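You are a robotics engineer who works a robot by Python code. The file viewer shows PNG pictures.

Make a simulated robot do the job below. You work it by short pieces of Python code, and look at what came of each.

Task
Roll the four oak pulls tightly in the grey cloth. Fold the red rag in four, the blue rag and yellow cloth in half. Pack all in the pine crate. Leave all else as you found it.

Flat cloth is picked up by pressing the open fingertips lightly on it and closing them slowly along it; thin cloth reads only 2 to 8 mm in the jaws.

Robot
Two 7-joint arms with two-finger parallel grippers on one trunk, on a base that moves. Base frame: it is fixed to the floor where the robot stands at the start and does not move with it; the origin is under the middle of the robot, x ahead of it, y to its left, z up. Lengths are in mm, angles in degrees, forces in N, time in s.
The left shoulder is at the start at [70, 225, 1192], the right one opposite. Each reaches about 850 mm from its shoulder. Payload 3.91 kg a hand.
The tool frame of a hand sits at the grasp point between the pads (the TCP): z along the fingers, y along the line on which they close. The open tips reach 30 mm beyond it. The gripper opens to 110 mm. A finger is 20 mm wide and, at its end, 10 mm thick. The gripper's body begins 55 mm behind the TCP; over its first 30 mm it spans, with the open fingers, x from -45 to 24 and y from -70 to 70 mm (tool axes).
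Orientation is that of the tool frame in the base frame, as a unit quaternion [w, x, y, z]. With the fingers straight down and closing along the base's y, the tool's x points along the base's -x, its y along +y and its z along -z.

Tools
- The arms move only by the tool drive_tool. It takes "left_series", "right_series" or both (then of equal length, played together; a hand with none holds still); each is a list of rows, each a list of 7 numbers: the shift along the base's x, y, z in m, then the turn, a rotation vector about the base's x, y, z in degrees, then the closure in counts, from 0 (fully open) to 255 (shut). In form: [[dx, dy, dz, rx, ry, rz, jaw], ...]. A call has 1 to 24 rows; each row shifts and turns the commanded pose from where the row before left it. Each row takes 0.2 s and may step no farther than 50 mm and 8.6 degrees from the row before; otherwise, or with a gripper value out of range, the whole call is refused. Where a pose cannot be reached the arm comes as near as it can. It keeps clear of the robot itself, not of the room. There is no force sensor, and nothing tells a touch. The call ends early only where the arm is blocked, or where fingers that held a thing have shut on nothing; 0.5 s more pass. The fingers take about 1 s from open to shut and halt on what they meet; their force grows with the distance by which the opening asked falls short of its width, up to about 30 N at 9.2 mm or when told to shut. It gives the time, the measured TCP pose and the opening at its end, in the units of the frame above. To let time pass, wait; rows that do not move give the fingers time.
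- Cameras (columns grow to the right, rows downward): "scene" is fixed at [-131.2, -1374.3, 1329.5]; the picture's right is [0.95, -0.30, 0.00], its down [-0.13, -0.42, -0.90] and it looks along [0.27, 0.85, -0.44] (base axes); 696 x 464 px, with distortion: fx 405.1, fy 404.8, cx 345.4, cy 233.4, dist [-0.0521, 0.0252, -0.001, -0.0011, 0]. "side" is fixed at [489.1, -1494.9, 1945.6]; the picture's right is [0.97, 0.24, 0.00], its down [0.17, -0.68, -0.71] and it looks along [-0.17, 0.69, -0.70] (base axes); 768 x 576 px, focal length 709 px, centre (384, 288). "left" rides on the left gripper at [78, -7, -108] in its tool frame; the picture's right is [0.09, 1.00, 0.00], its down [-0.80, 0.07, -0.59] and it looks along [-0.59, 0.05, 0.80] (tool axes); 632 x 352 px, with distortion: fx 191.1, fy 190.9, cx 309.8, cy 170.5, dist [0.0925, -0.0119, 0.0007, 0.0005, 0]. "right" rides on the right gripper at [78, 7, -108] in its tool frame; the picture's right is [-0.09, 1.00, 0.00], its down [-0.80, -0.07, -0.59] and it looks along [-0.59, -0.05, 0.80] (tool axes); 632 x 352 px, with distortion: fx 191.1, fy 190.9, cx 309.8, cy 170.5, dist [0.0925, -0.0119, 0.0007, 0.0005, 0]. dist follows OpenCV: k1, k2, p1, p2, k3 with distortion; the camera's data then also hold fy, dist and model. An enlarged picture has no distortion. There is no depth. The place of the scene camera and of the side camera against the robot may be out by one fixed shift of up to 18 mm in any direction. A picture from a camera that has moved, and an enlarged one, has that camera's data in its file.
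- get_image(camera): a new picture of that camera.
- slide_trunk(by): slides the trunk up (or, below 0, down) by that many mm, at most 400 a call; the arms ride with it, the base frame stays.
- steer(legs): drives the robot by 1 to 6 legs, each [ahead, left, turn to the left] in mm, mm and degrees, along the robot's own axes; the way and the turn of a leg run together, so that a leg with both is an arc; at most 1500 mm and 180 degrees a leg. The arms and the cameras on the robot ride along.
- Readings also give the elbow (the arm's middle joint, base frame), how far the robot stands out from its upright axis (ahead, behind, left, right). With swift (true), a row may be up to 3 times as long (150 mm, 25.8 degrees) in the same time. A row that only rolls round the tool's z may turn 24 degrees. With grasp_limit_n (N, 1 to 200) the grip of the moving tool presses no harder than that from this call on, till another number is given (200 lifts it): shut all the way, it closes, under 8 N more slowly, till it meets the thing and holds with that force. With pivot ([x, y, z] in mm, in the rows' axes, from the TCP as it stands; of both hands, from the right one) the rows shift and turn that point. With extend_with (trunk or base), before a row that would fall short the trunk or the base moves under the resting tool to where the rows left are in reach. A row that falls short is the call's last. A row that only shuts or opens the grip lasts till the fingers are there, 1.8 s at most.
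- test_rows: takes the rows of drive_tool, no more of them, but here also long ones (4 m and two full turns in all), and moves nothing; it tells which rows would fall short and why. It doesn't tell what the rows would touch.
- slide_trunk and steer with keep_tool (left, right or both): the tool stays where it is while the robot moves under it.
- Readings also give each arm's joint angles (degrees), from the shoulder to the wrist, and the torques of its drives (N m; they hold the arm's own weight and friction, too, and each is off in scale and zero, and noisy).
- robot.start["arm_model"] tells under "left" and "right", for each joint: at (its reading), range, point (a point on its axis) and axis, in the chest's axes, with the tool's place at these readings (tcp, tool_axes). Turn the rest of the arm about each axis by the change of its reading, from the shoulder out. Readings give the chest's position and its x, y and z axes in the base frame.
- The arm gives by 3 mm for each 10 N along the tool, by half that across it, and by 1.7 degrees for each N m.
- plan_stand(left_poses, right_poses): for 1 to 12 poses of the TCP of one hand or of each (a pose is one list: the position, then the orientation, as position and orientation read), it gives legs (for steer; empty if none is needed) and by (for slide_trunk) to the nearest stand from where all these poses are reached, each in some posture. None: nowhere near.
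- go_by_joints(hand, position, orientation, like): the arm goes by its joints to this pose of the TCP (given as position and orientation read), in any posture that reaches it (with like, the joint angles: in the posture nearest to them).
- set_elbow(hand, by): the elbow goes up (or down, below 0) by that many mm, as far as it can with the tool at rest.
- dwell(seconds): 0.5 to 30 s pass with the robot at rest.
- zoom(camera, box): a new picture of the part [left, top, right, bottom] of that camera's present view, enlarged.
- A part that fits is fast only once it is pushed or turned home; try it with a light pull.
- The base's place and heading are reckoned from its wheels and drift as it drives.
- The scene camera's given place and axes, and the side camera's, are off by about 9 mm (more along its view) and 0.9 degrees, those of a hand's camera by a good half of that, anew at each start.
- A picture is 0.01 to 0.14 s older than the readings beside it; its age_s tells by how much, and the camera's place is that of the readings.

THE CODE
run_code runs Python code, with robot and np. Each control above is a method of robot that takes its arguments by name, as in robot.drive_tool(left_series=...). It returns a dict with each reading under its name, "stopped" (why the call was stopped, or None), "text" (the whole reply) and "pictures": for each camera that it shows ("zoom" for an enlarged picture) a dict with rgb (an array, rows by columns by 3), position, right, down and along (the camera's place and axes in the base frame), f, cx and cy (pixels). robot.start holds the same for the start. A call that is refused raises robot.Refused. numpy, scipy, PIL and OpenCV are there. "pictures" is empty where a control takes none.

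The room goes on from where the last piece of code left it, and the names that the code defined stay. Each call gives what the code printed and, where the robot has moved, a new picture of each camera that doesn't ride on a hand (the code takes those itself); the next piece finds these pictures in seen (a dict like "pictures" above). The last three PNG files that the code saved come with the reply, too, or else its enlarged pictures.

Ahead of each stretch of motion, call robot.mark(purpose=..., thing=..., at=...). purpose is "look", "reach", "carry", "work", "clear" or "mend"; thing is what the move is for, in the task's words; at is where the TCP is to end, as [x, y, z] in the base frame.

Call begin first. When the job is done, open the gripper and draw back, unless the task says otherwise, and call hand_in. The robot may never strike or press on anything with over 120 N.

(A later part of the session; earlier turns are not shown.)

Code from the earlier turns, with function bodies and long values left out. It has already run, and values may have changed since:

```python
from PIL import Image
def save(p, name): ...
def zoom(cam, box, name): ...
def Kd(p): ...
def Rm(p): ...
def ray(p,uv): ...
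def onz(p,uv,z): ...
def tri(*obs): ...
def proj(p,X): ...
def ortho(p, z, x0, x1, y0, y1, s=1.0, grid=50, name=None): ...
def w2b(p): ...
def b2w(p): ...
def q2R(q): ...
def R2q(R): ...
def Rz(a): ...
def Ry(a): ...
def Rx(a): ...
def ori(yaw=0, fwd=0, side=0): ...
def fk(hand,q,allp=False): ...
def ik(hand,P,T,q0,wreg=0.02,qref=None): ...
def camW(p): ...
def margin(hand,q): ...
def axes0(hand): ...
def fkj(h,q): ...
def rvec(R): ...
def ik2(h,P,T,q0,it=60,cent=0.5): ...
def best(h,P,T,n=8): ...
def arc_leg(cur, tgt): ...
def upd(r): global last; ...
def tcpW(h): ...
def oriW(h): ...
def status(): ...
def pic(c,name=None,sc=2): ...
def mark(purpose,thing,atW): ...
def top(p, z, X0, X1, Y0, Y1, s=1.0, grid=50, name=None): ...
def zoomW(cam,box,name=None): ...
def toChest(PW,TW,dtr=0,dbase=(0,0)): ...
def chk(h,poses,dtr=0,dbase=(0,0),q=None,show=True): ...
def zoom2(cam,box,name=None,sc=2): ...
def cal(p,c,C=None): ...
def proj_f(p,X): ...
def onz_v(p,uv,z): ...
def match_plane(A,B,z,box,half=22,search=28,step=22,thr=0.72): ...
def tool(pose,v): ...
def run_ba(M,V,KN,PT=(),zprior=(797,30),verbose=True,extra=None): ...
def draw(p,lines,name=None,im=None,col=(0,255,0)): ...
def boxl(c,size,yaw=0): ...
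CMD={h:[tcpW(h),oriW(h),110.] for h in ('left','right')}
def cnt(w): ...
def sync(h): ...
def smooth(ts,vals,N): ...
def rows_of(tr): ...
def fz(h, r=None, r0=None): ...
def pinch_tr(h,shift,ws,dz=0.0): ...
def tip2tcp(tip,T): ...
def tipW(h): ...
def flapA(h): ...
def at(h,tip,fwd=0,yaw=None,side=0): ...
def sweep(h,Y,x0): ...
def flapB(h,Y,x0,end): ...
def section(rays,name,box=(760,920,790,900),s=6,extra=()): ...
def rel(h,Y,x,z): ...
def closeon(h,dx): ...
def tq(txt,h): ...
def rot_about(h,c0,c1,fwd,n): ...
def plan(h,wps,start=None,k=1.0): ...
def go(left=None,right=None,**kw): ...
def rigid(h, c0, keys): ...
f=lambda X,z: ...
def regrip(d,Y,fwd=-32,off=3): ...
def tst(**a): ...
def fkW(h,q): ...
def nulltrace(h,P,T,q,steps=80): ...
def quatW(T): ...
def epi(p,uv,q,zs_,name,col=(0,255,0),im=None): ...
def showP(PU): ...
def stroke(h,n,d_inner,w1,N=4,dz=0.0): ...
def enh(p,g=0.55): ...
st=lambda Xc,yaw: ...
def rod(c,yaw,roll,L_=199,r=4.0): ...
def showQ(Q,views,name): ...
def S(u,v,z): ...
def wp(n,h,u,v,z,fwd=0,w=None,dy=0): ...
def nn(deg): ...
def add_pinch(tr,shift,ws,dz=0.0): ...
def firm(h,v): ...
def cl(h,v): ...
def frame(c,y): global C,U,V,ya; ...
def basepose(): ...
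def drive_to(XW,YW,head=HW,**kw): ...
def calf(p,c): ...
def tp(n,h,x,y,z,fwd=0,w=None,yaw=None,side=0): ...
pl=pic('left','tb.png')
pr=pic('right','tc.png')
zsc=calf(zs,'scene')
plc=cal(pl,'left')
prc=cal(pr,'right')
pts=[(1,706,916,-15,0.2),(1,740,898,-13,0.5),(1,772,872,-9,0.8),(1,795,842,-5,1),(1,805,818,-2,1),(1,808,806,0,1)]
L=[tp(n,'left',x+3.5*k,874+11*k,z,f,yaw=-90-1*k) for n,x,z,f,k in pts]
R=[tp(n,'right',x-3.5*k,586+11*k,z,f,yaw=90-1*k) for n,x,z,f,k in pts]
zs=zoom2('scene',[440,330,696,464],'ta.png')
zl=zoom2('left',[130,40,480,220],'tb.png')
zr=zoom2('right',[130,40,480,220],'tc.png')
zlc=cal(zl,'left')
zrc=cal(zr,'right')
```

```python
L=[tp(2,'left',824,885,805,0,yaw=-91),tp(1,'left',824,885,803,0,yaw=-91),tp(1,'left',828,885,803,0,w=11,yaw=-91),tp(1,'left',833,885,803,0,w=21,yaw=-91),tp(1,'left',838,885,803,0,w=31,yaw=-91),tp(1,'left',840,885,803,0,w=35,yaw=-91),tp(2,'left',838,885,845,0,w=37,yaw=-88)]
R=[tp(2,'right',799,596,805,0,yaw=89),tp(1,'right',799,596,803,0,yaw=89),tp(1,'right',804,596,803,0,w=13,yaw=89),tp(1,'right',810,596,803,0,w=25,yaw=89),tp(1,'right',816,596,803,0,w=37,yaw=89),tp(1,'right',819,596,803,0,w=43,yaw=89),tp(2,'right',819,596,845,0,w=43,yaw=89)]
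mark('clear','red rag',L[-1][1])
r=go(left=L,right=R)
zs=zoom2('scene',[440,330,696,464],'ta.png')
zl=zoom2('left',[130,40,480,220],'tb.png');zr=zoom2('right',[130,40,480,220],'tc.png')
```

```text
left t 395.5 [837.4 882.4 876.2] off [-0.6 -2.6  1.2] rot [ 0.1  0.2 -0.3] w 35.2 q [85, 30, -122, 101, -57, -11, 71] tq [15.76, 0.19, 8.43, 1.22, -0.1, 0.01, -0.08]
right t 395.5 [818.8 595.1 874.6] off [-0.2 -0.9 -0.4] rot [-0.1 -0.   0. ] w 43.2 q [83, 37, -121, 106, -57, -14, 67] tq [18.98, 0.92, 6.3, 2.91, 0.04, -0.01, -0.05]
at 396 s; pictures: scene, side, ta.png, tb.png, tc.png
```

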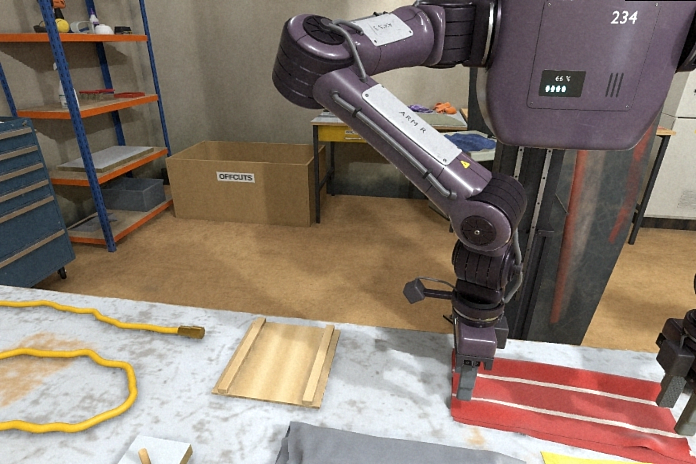

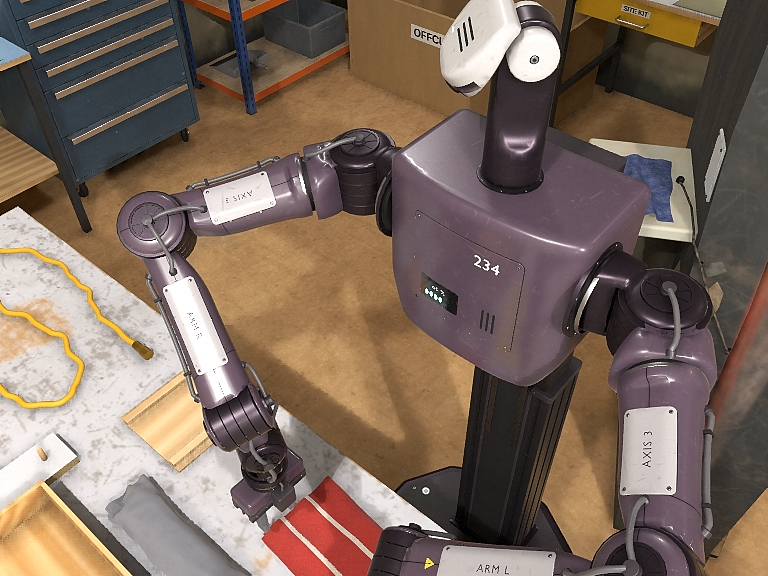

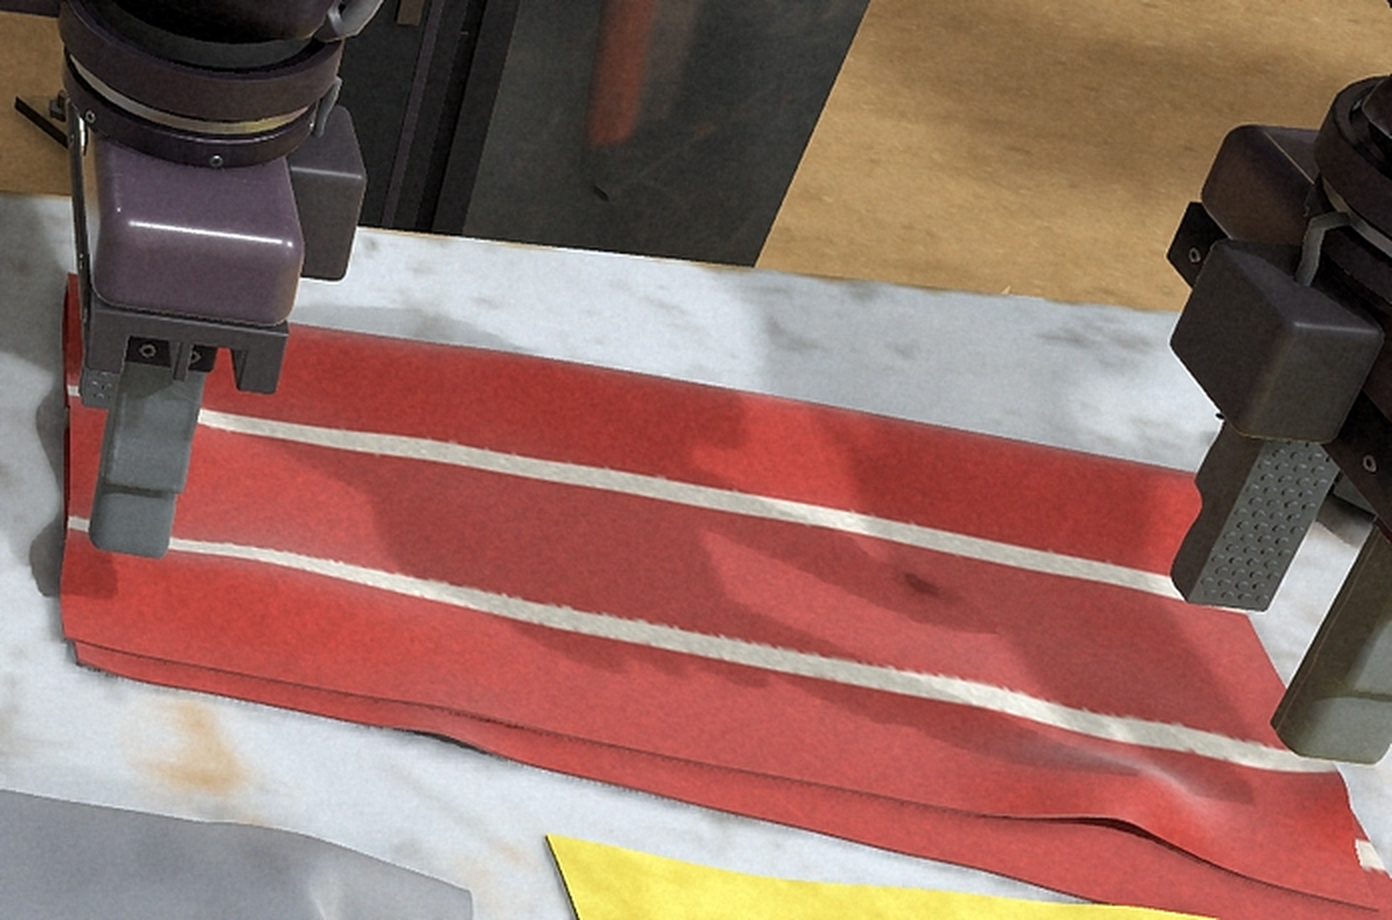

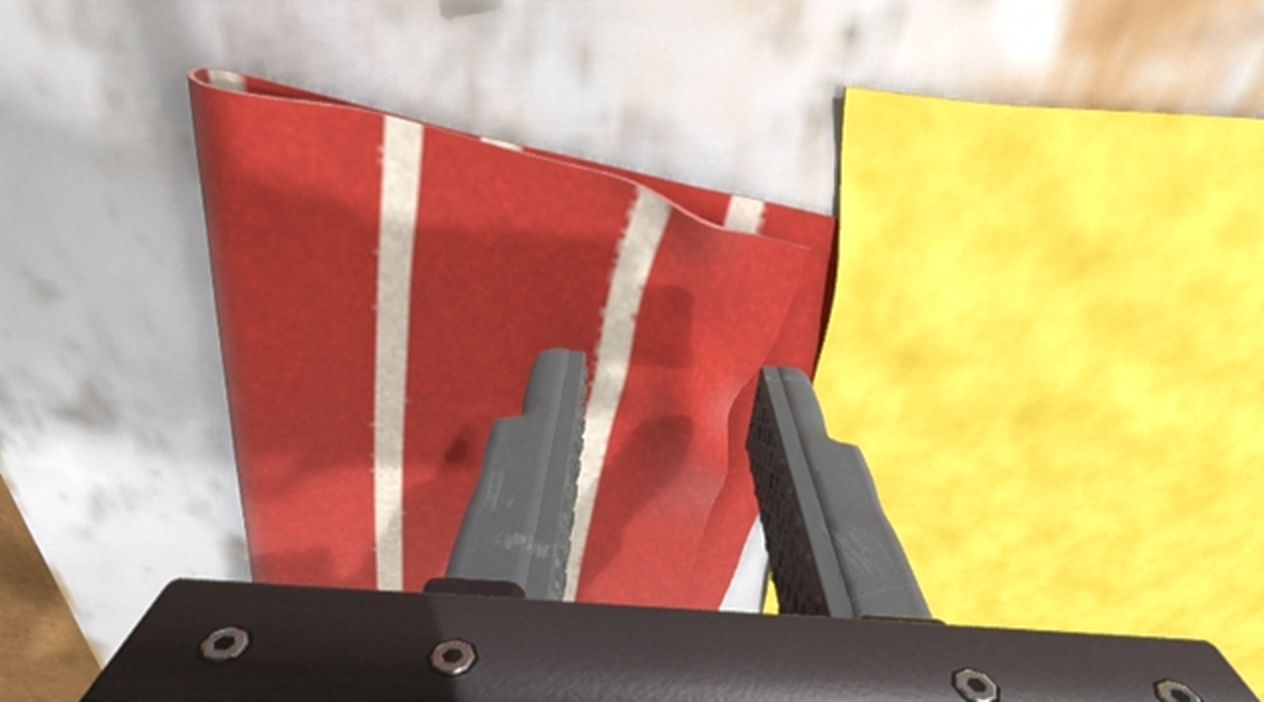

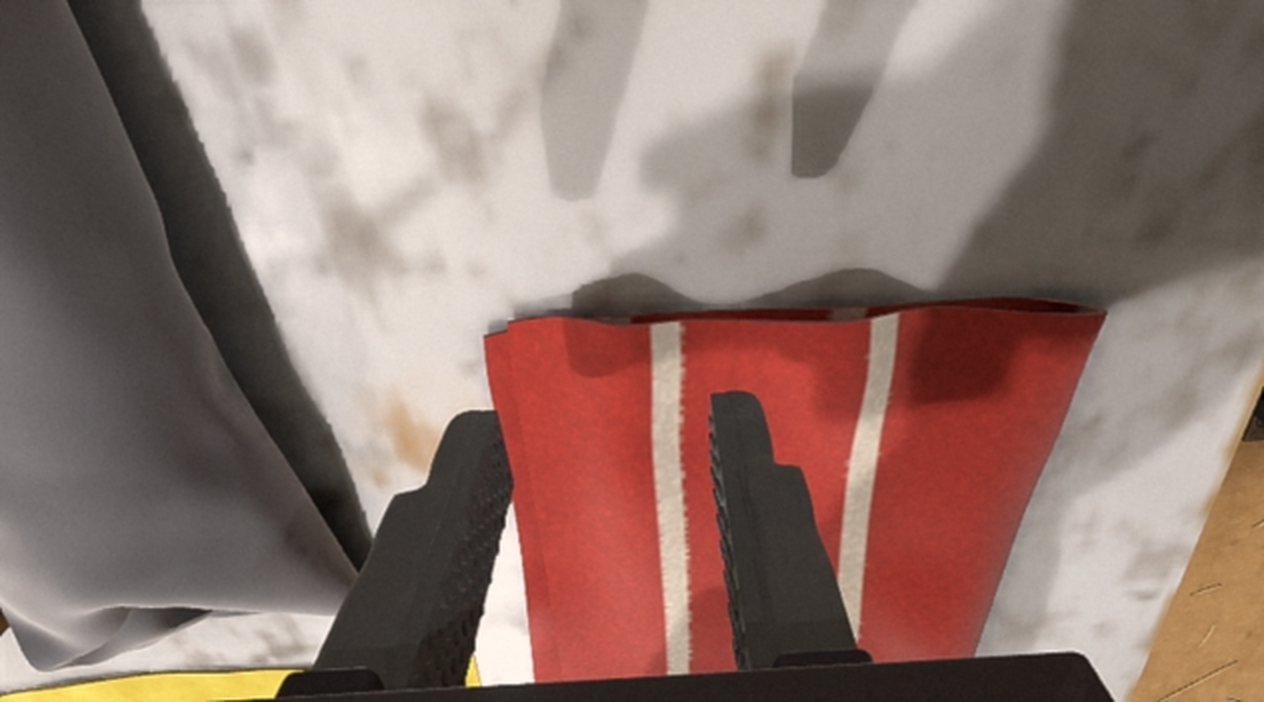

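```python
zlc=cal(zl,'left');zrc=cal(zr,'right');zsc=calf(zs,'scene')
a=top(zsc,803,670,910,560,950,s=3.4,grid=20,name='ta.png')
a=top(zlc,803,690,910,800,950,s=4,grid=10,name=None)
b=top(zrc,803,690,910,560,710,s=4,grid=10,name=None)
Image.fromarray(np.hstack([a,np.clip(b*1.2,0,255).astype(np.uint8)])).save('tb.png')
```

```text
at 396 s; pictures: ta.png, tb.png
```

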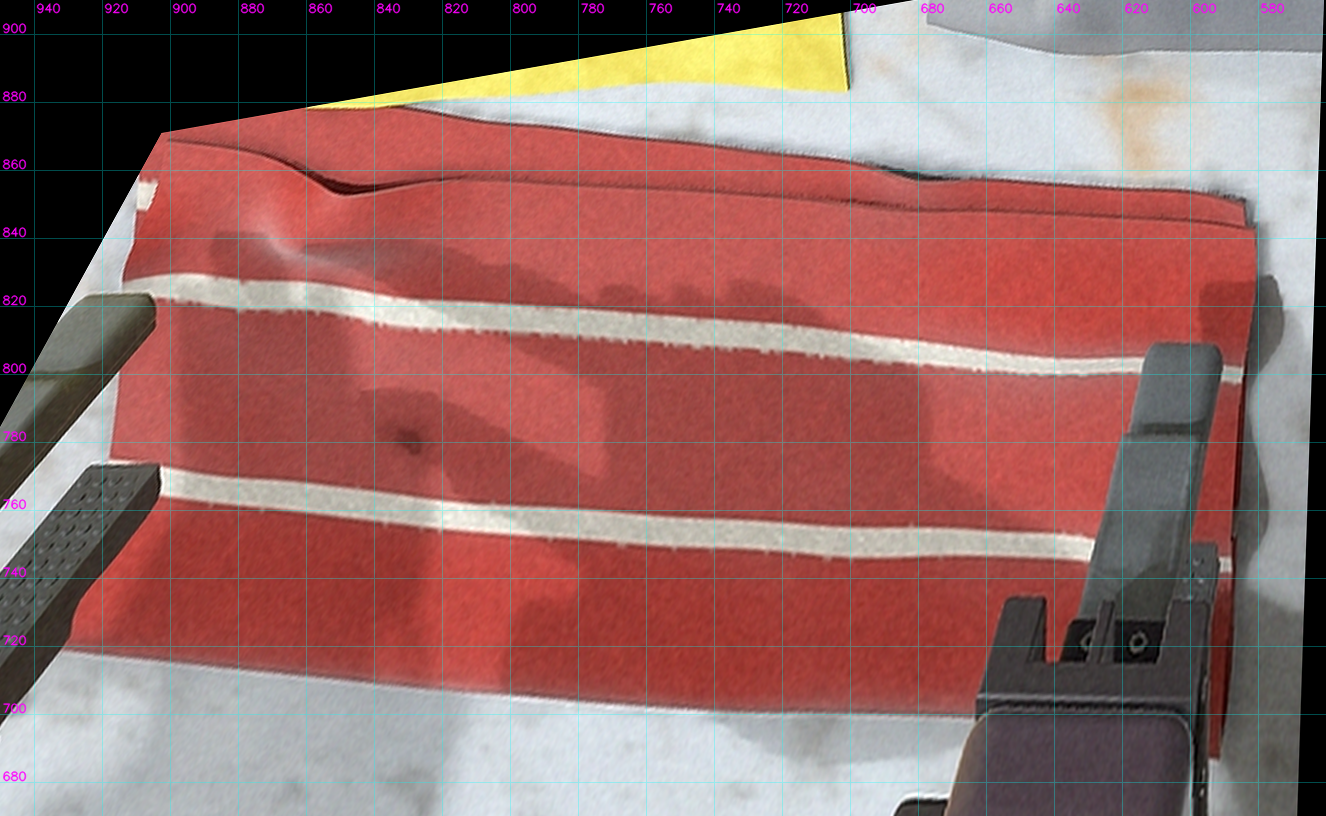

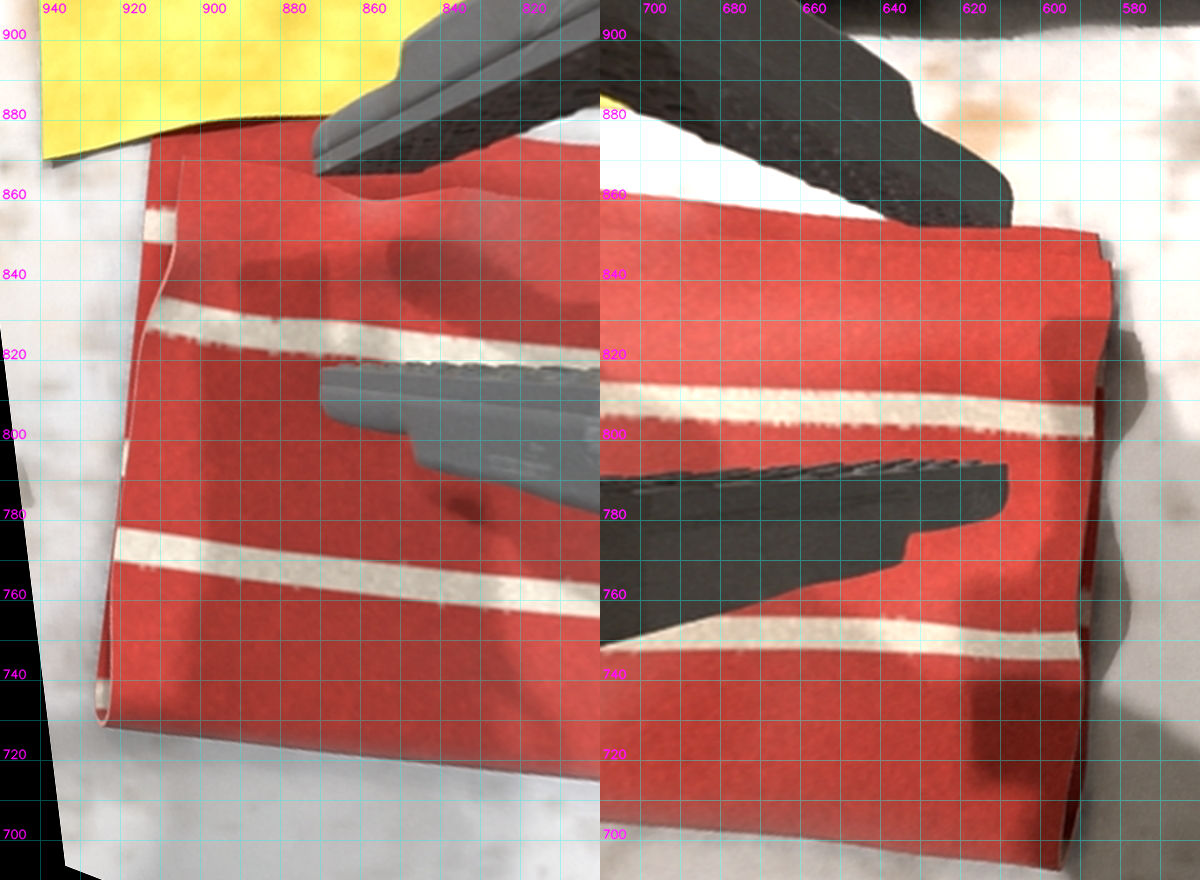

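```python
EL=np.array([804,916,0.]);ER=np.array([770.5,589,0.]);a=(ER-EL)/np.linalg.norm(ER-EL);print(np.linalg.norm(ER-EL),np.degrees(np.arctan2(a[1],a[0])))
YW=-185.5
def fp(n,s,z,w=None,side=0,fwd=0):
    p=EL+a*s;return tp(n,'left',p[0],p[1],z,fwd,w,YW,side)
L=[tp(3,'left',825,888,850,0,40,-135),fp(3,28,832,40),fp(2,28,801,40),fp(2,100,882),fp(2,190,900),fp(2,262,857),fp(2,281,808)]
R=[tp(3,'right',810,520,880,0,40,90),tp(3,'right',800,440,900,0,40,90)]
print(tst(left=L,right=R))
chk('left',[(x[1],x[2]) for x in L])
```

```text
328.7114996467267 -95.84934456479719
every row is in reach
left [825. 888. 880.] err 0 worst 0 margin 18 [  74.   36. -107.  102.  -66.  -18.   19.] elbow [310. 388. -76.]
left [801. 888. 862.] err 0 worst 0 margin 18 [  69.   37. -106.  104.  -66.  -23.  -32.] elbow [299. 393. -95.]
left [801. 888. 831.] err 0 worst 0 margin 19 [  61.   37. -100.   98.  -65.  -27.  -38.] elbow [ 285.  391. -127.]
left [794. 817. 912.] err 0 worst 0 margin 14 [  79.   24. -109.  106.  -70.  -16.  -14.] elbow [342. 332. -59.]
left [785. 727. 930.] err 0 worst 0 margin 16 [  86.    5. -113.   99.  -68.   -8.   -2.] elbow [366. 237. -29.]
left [777. 655. 887.] err 0 worst 0 margin 14 [  76.   -8. -111.   81.  -70.  -11.   -6.] elbow [350. 170. -80.]
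left [775. 636. 838.] err 0 worst 0 margin 13 [  62.  -10. -105.   68.  -71.  -22.  -18.] elbow [ 323.  156. -139.]
at 396 s; pictures: scene, side
```

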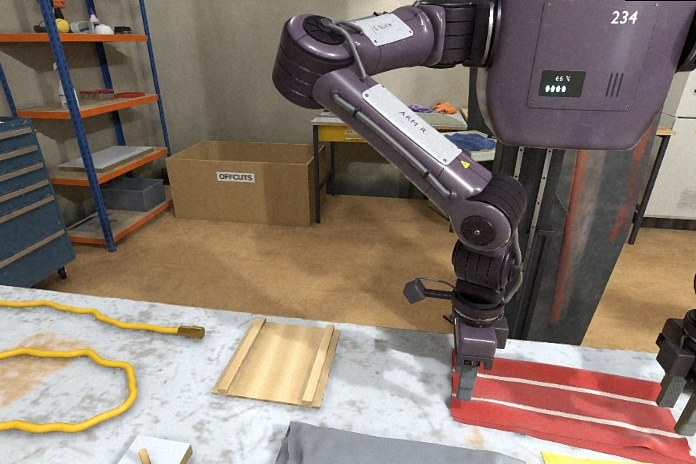

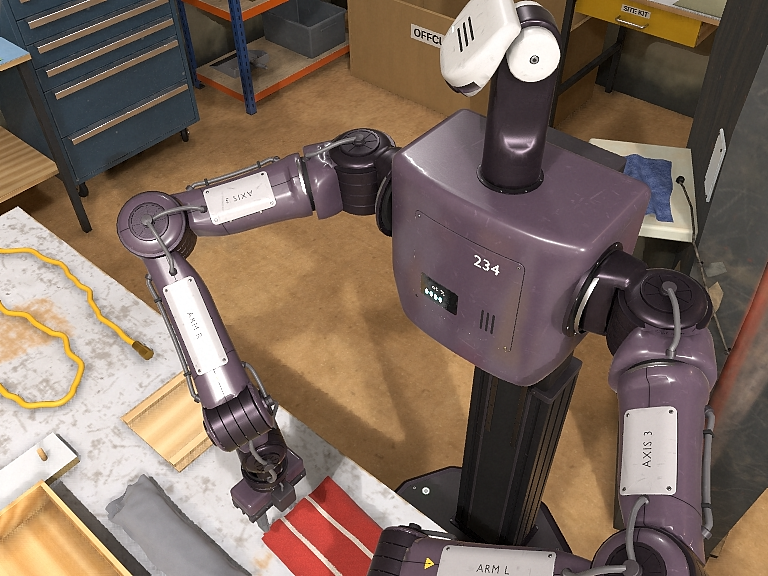

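```python
def fp(n,s,z,w=None,side=0,fwd=0,dx=0):
    p=EL+a*s+[dx,2,0];return tp(n,'left',p[0],p[1],z,fwd,w,YW,side)
tr=plan('left',[tp(5,'left',822,888,848,0,38,-128),tp(5,'left',804,890,832,0,41,-168),fp(3,28.5,812,41),fp(2,28.5,800.8,41)])
tr=add_pinch(tr,a*18,[37,33,28,23,17,11,5,0.4,0.4])
print(len(tr))
mark('reach','red rag',tr[-1][0])
r=go(left={'tr':tr},right={'tr':plan('right',[tp(8,'right',800,490,880,0,40,90)])})
zs=zoom2('scene',[440,330,696,464],'ta.png')
zl=zoom2('left',[150,0,480,220],'tb.png')
```

```text
25
Traceback (most recent call last):
  File "code180", line 7, in <module>
    r=go(left={'tr':tr},right={'tr':plan('right',[tp(8,'right',800,490,880,0,40,90)])})
  File "code58", line 18, in go
    return _go(**a,**kw)
  File "code19", line 32, in go
    else: assert kw.get('swift') or (ms<=50 and mr<=8.6),(h,ms,mr)
                 ^^^^^^^^^^^^^^^^^^^^^^^^^^^^^^^^^^^^^^^
AssertionError: ('left', np.float64(7.375535686209012), np.float64(9.536000000000005))
at 396 s; pictures: none, as the robot has not moved
```

```python
mark('reach','red rag',(801,890,850))
r=go(left=[tp(6,'left',820,887,842,0,38,-136),fp(7,28.5,818,41)],right=[tp(8,'right',800,490,880,0,40,90)])
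zl=zoom2('left',[150,0,480,220],'tb.png');zlc=cal(zl,'left')
a_=top(zlc,803,720,900,820,960,s=5,grid=10,name='ta.png')
```

```text
left t 399.8 [801.2 887.5 848.3] off [ 0.1 -2.2  0.3] rot [0.1 0.1 0.1] w 41.2 q [82, 30, -126, 104, -52, -16, -25] tq [14.08, 0.66, 7.24, 2.02, 0.1, -0.15, 0.05]
right t 399.8 [800.3 489.  910.2] off [ 0.3 -1.   0.2] rot [0.2 0.1 0.1] w 40.4 q [91, 59, -125, 115, -58, -13, 52] tq [16.11, -0.05, 6.06, 2.0, -0.11, 0.11, -0.01]
at 400 s; pictures: scene, side, tb.png, ta.png
```

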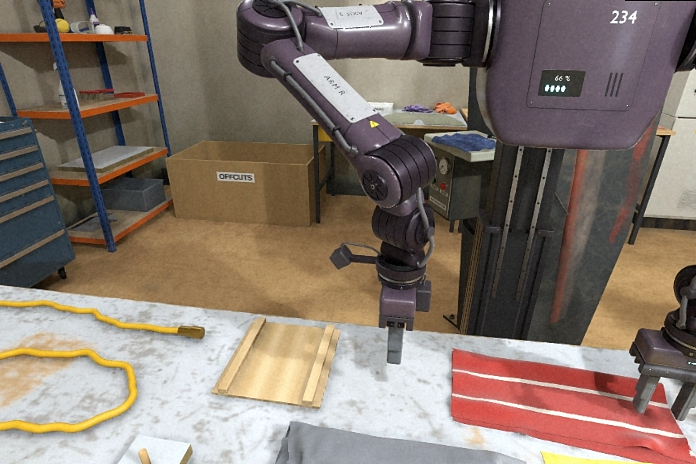

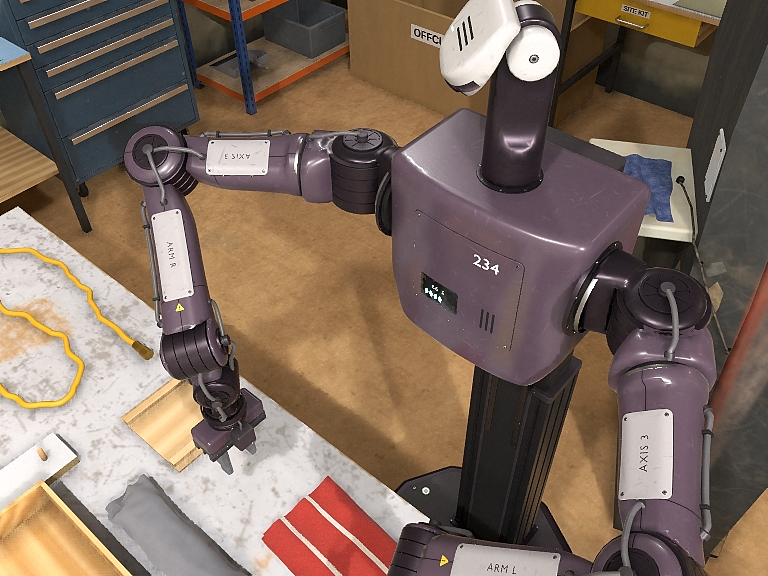

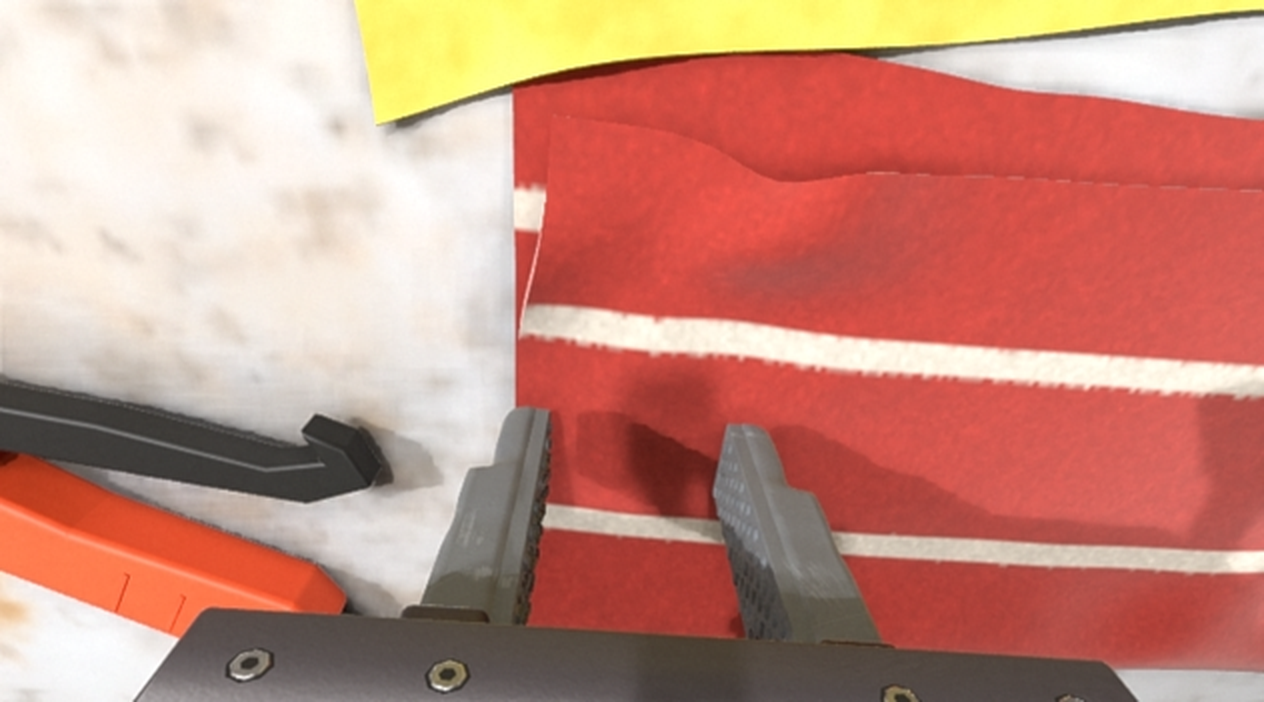

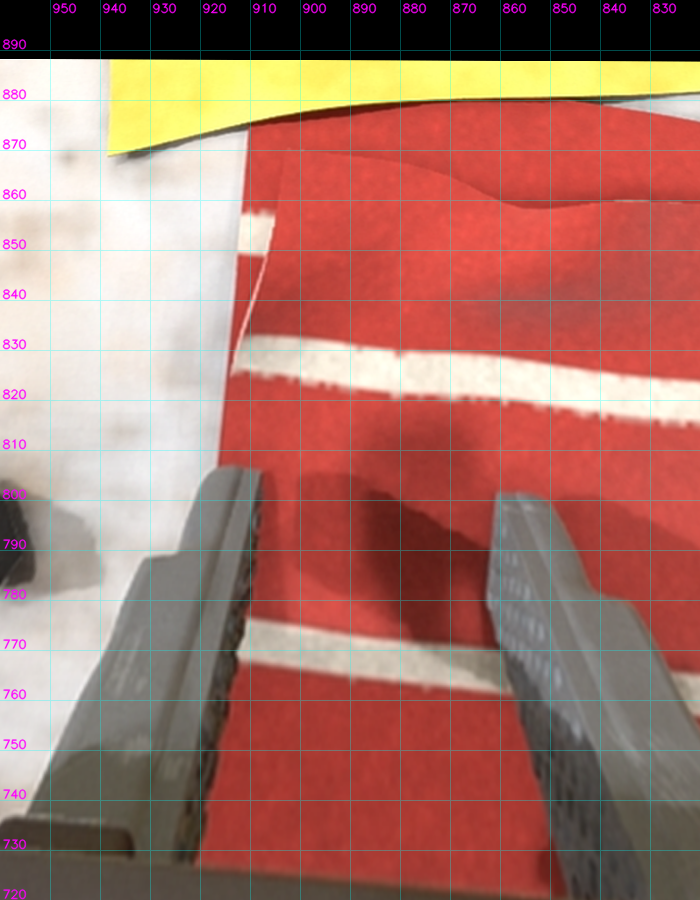

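```python
tr=plan('left',[fp(1,28.5,808,41),fp(2,28.5,800.8,41)])
tr=add_pinch(tr,a*18,[37,33,28,23,17,11,5,0.4,0.4])
r=go(left={'tr':tr})
zs=zoom2('scene',[540,340,696,464],'ta.png')
zl=zoom2('left',[150,0,480,220],'tb.png')
```

```text
left t 402.8 [799.5 870.8 832.8] off [ 0.2 -0.9  2. ] rot [-0.1  0.1  0.1] w 2.4 q [79, 27, -125, 100, -52, -16, -25] tq [13.5, -0.44, 6.47, 1.11, 0.29, -0.14, 0.0]
at 403 s; pictures: scene, side, ta.png, tb.png
```

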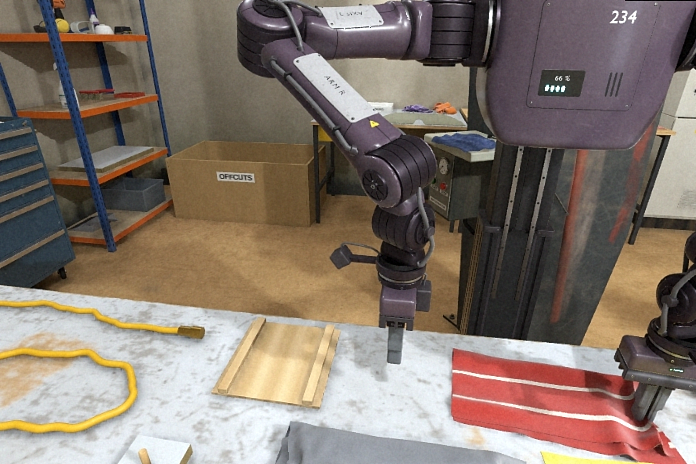

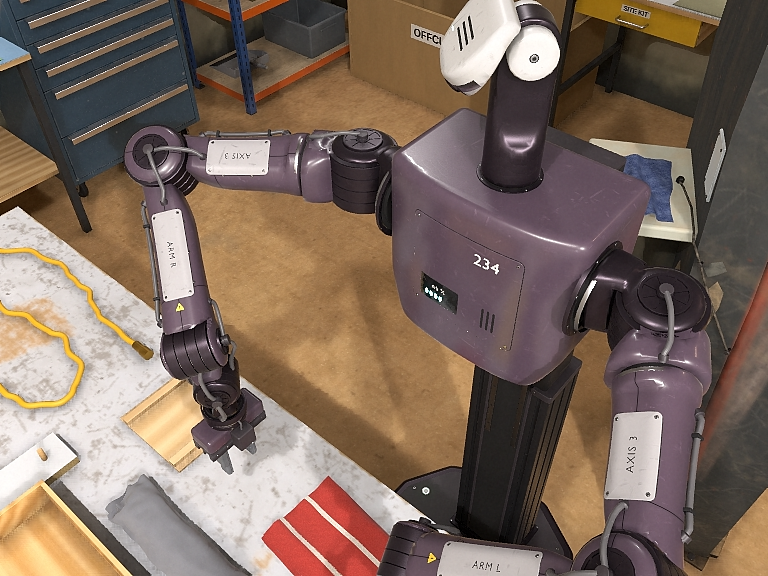

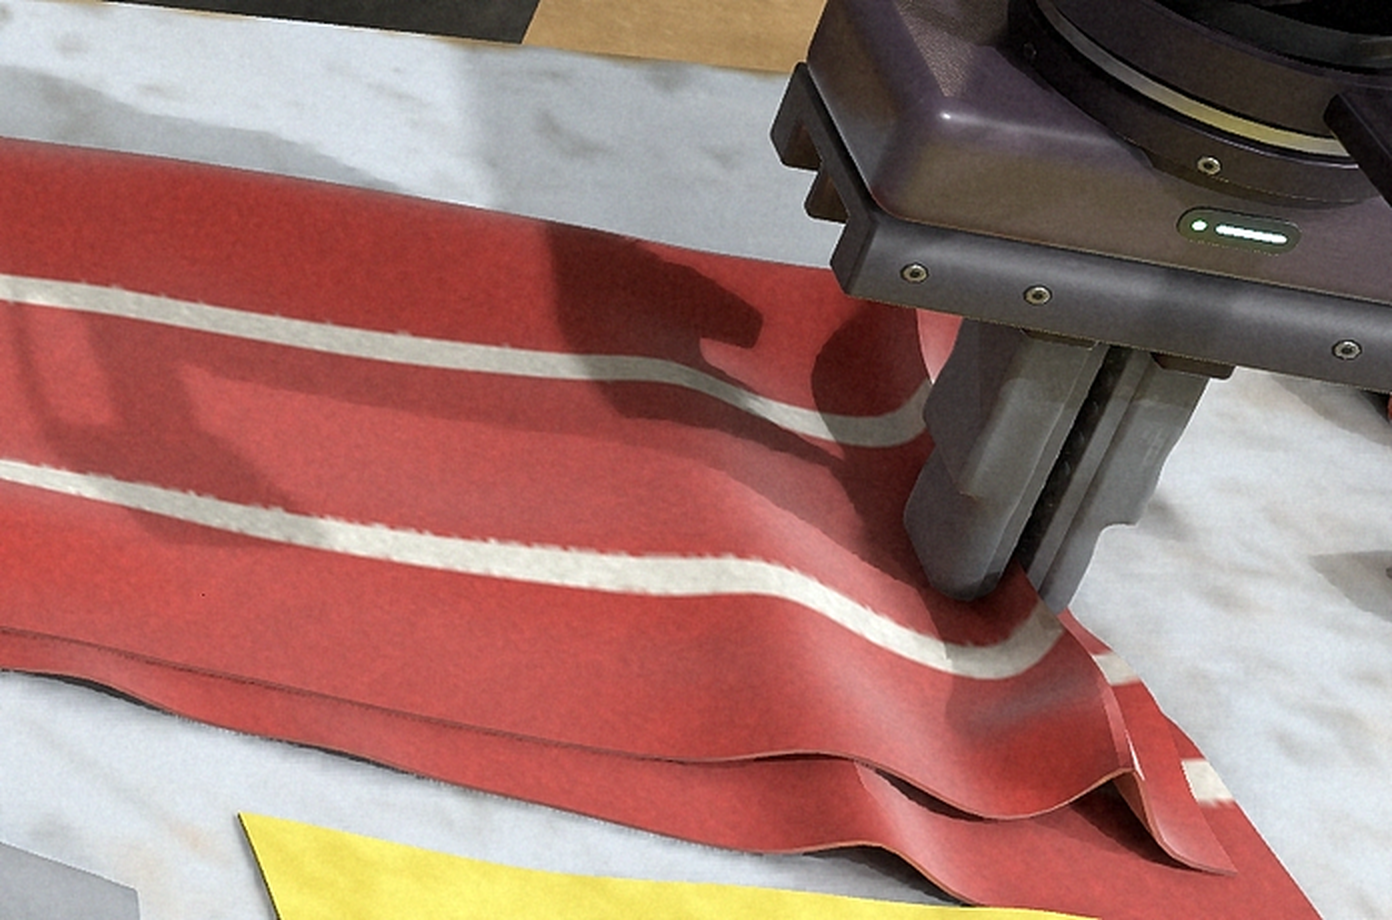

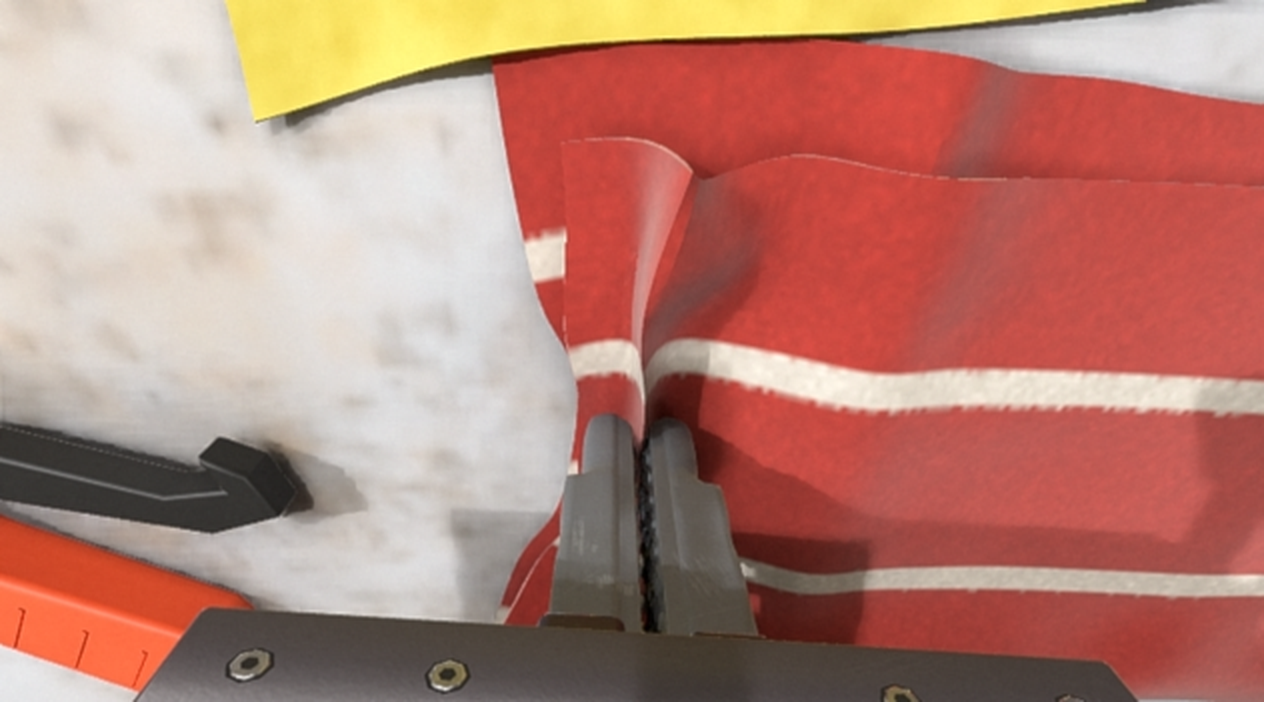

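```python
mark('mend','red rag',CMD['left'][0])
L=[fp(1,41,800.8,13),fp(1,35.5,800.8,24),fp(1,30.5,800.8,34),fp(1,27.5,800.8,40),fp(1,26,800.8,43),fp(1,26,798.3,43,side=0.4),fp(1,26,798.3,43,side=0.4)]
r=go(left=L)
zl=zoom2('left',[150,0,480,220],'tb.png')
zs=zoom2('scene',[540,340,696,464],'ta.png')
print(np.round(oriW('left'),4))
```

```text
left t 404.4 [801.7 889.1 832.5] off [ 0.4 -2.9  4.2] rot [-0.1 -0.1 -0. ] w 42.4 q [80, 30, -126, 101, -51, -16, -27] tq [11.75, 0.46, 4.82, 1.12, -0.01, -0.08, 0.09]
[[ 0.9954 -0.0962  0.0018]
 [-0.0962 -0.9953  0.0061]
 [ 0.0012 -0.0062 -1.    ]]
at 404 s; pictures: scene, side, tb.png, ta.png
```

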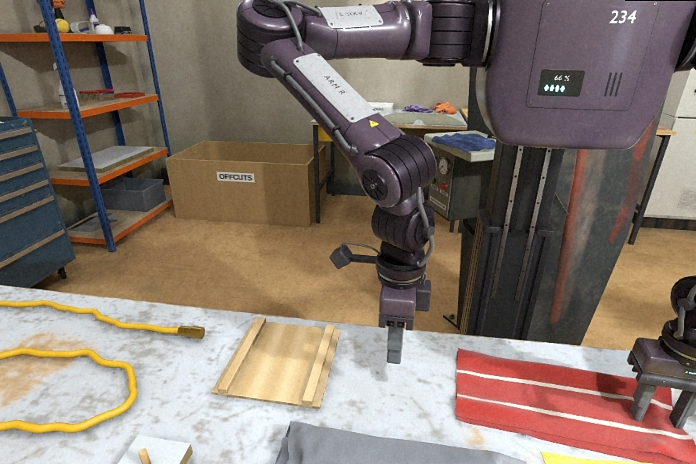

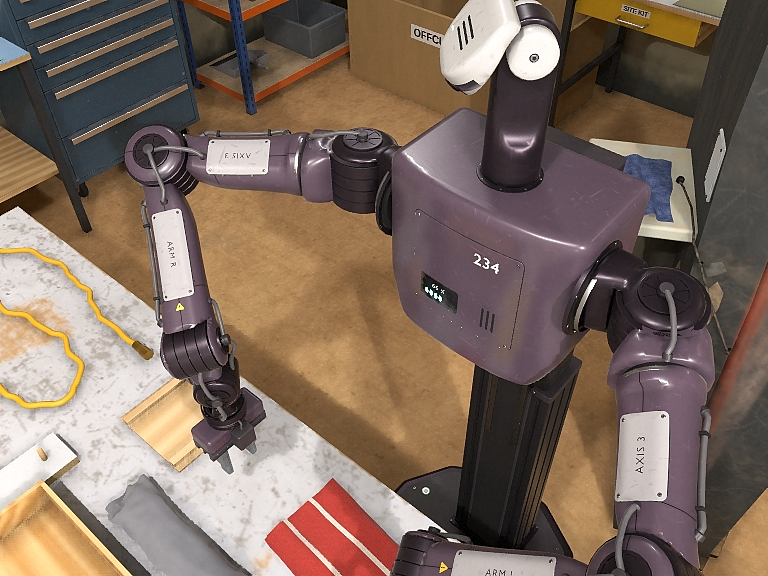

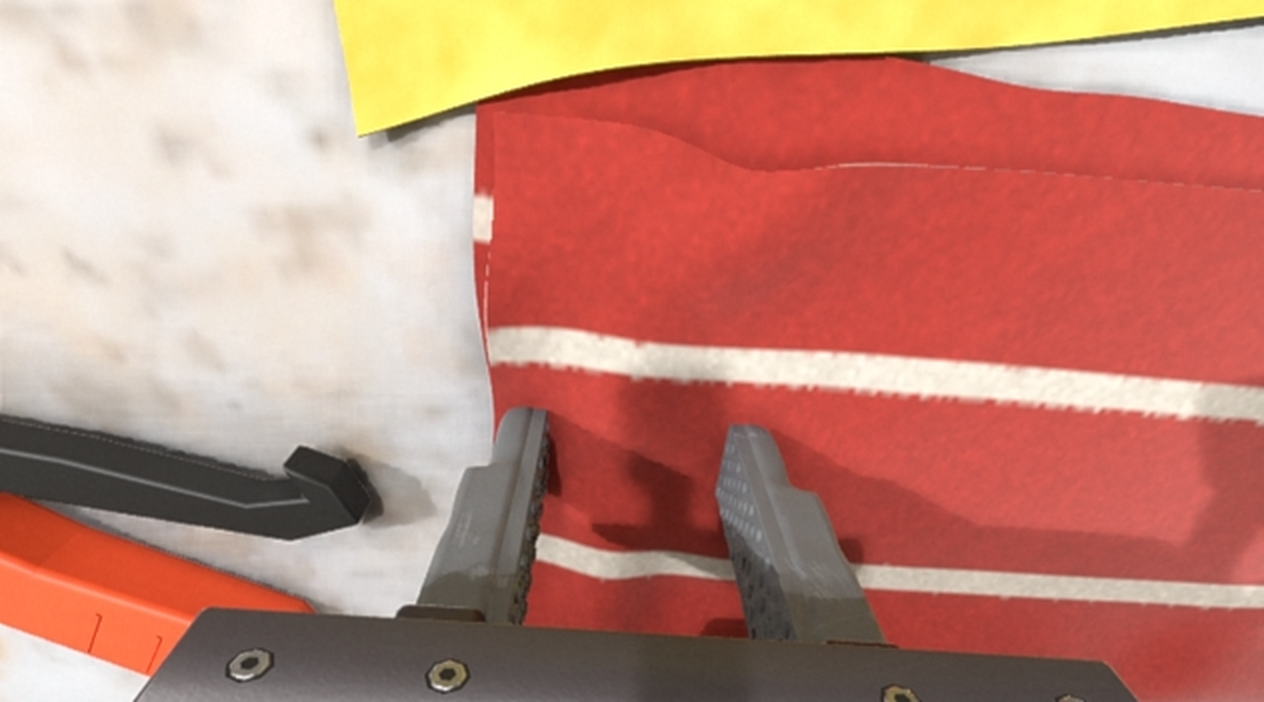

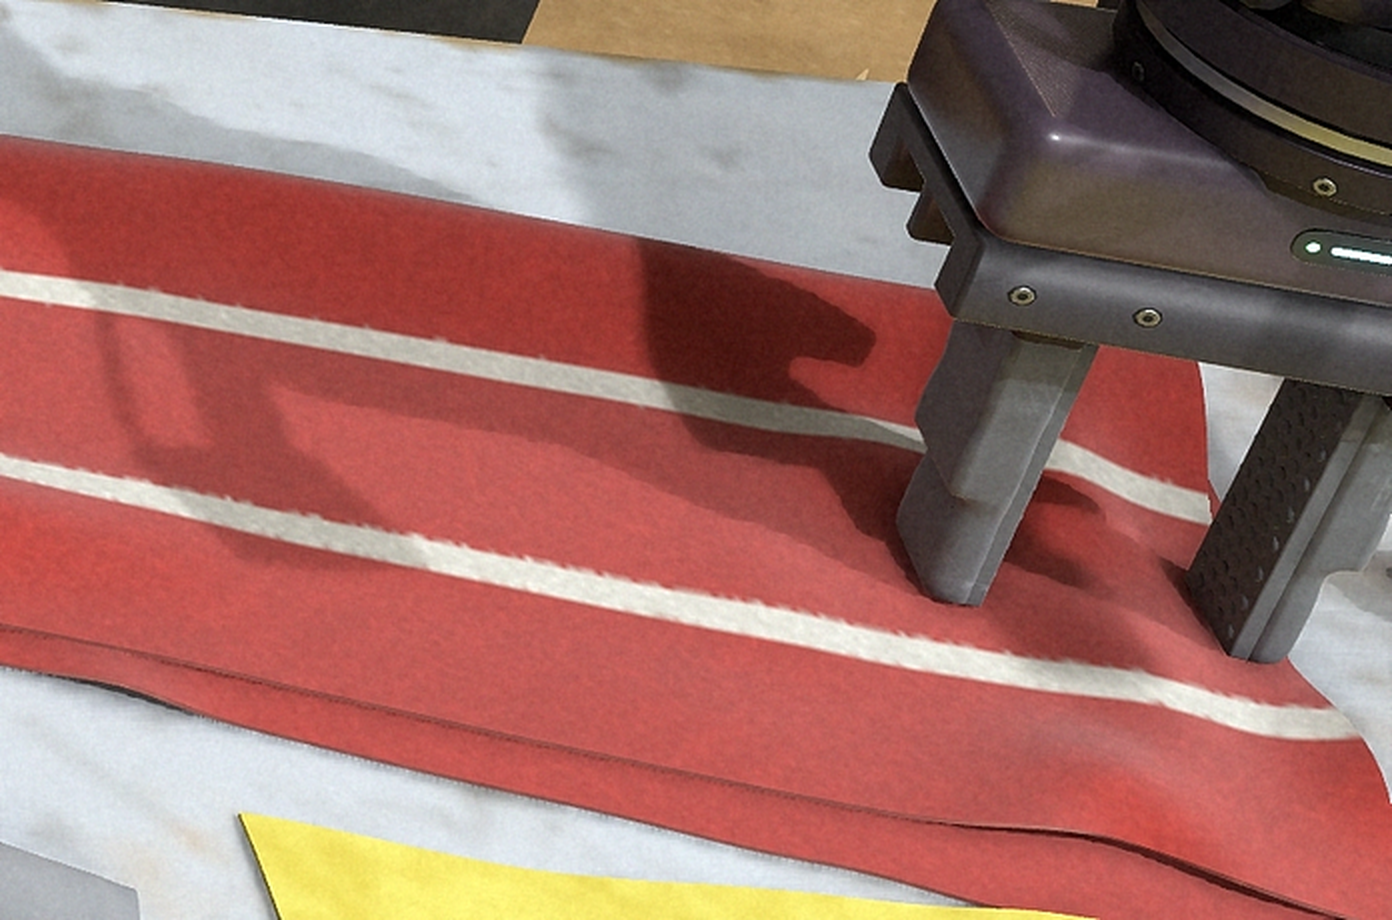

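```python
tr=[(CMD['left'][0].copy(),CMD['left'][1],43)]
tr=add_pinch(tr,a*18.5,[39,35,31,26,21,16,10,4,0.4,0.4])
r=go(left={'tr':tr})
zs=zoom2('scene',[540,340,696,464],'ta.png')
zl=zoom2('left',[150,0,480,220],'tb.png')
```

```text
left t 406.5 [799.6 872.3 832.6] off [ 0.1 -1.2  4.3] rot [-0.  -0.3 -0.1] w 2.4 q [79, 27, -125, 100, -52, -17, -25] tq [11.86, -0.38, 6.4, 1.14, 0.57, 0.12, -0.02]
at 407 s; pictures: scene, side, ta.png, tb.png
```

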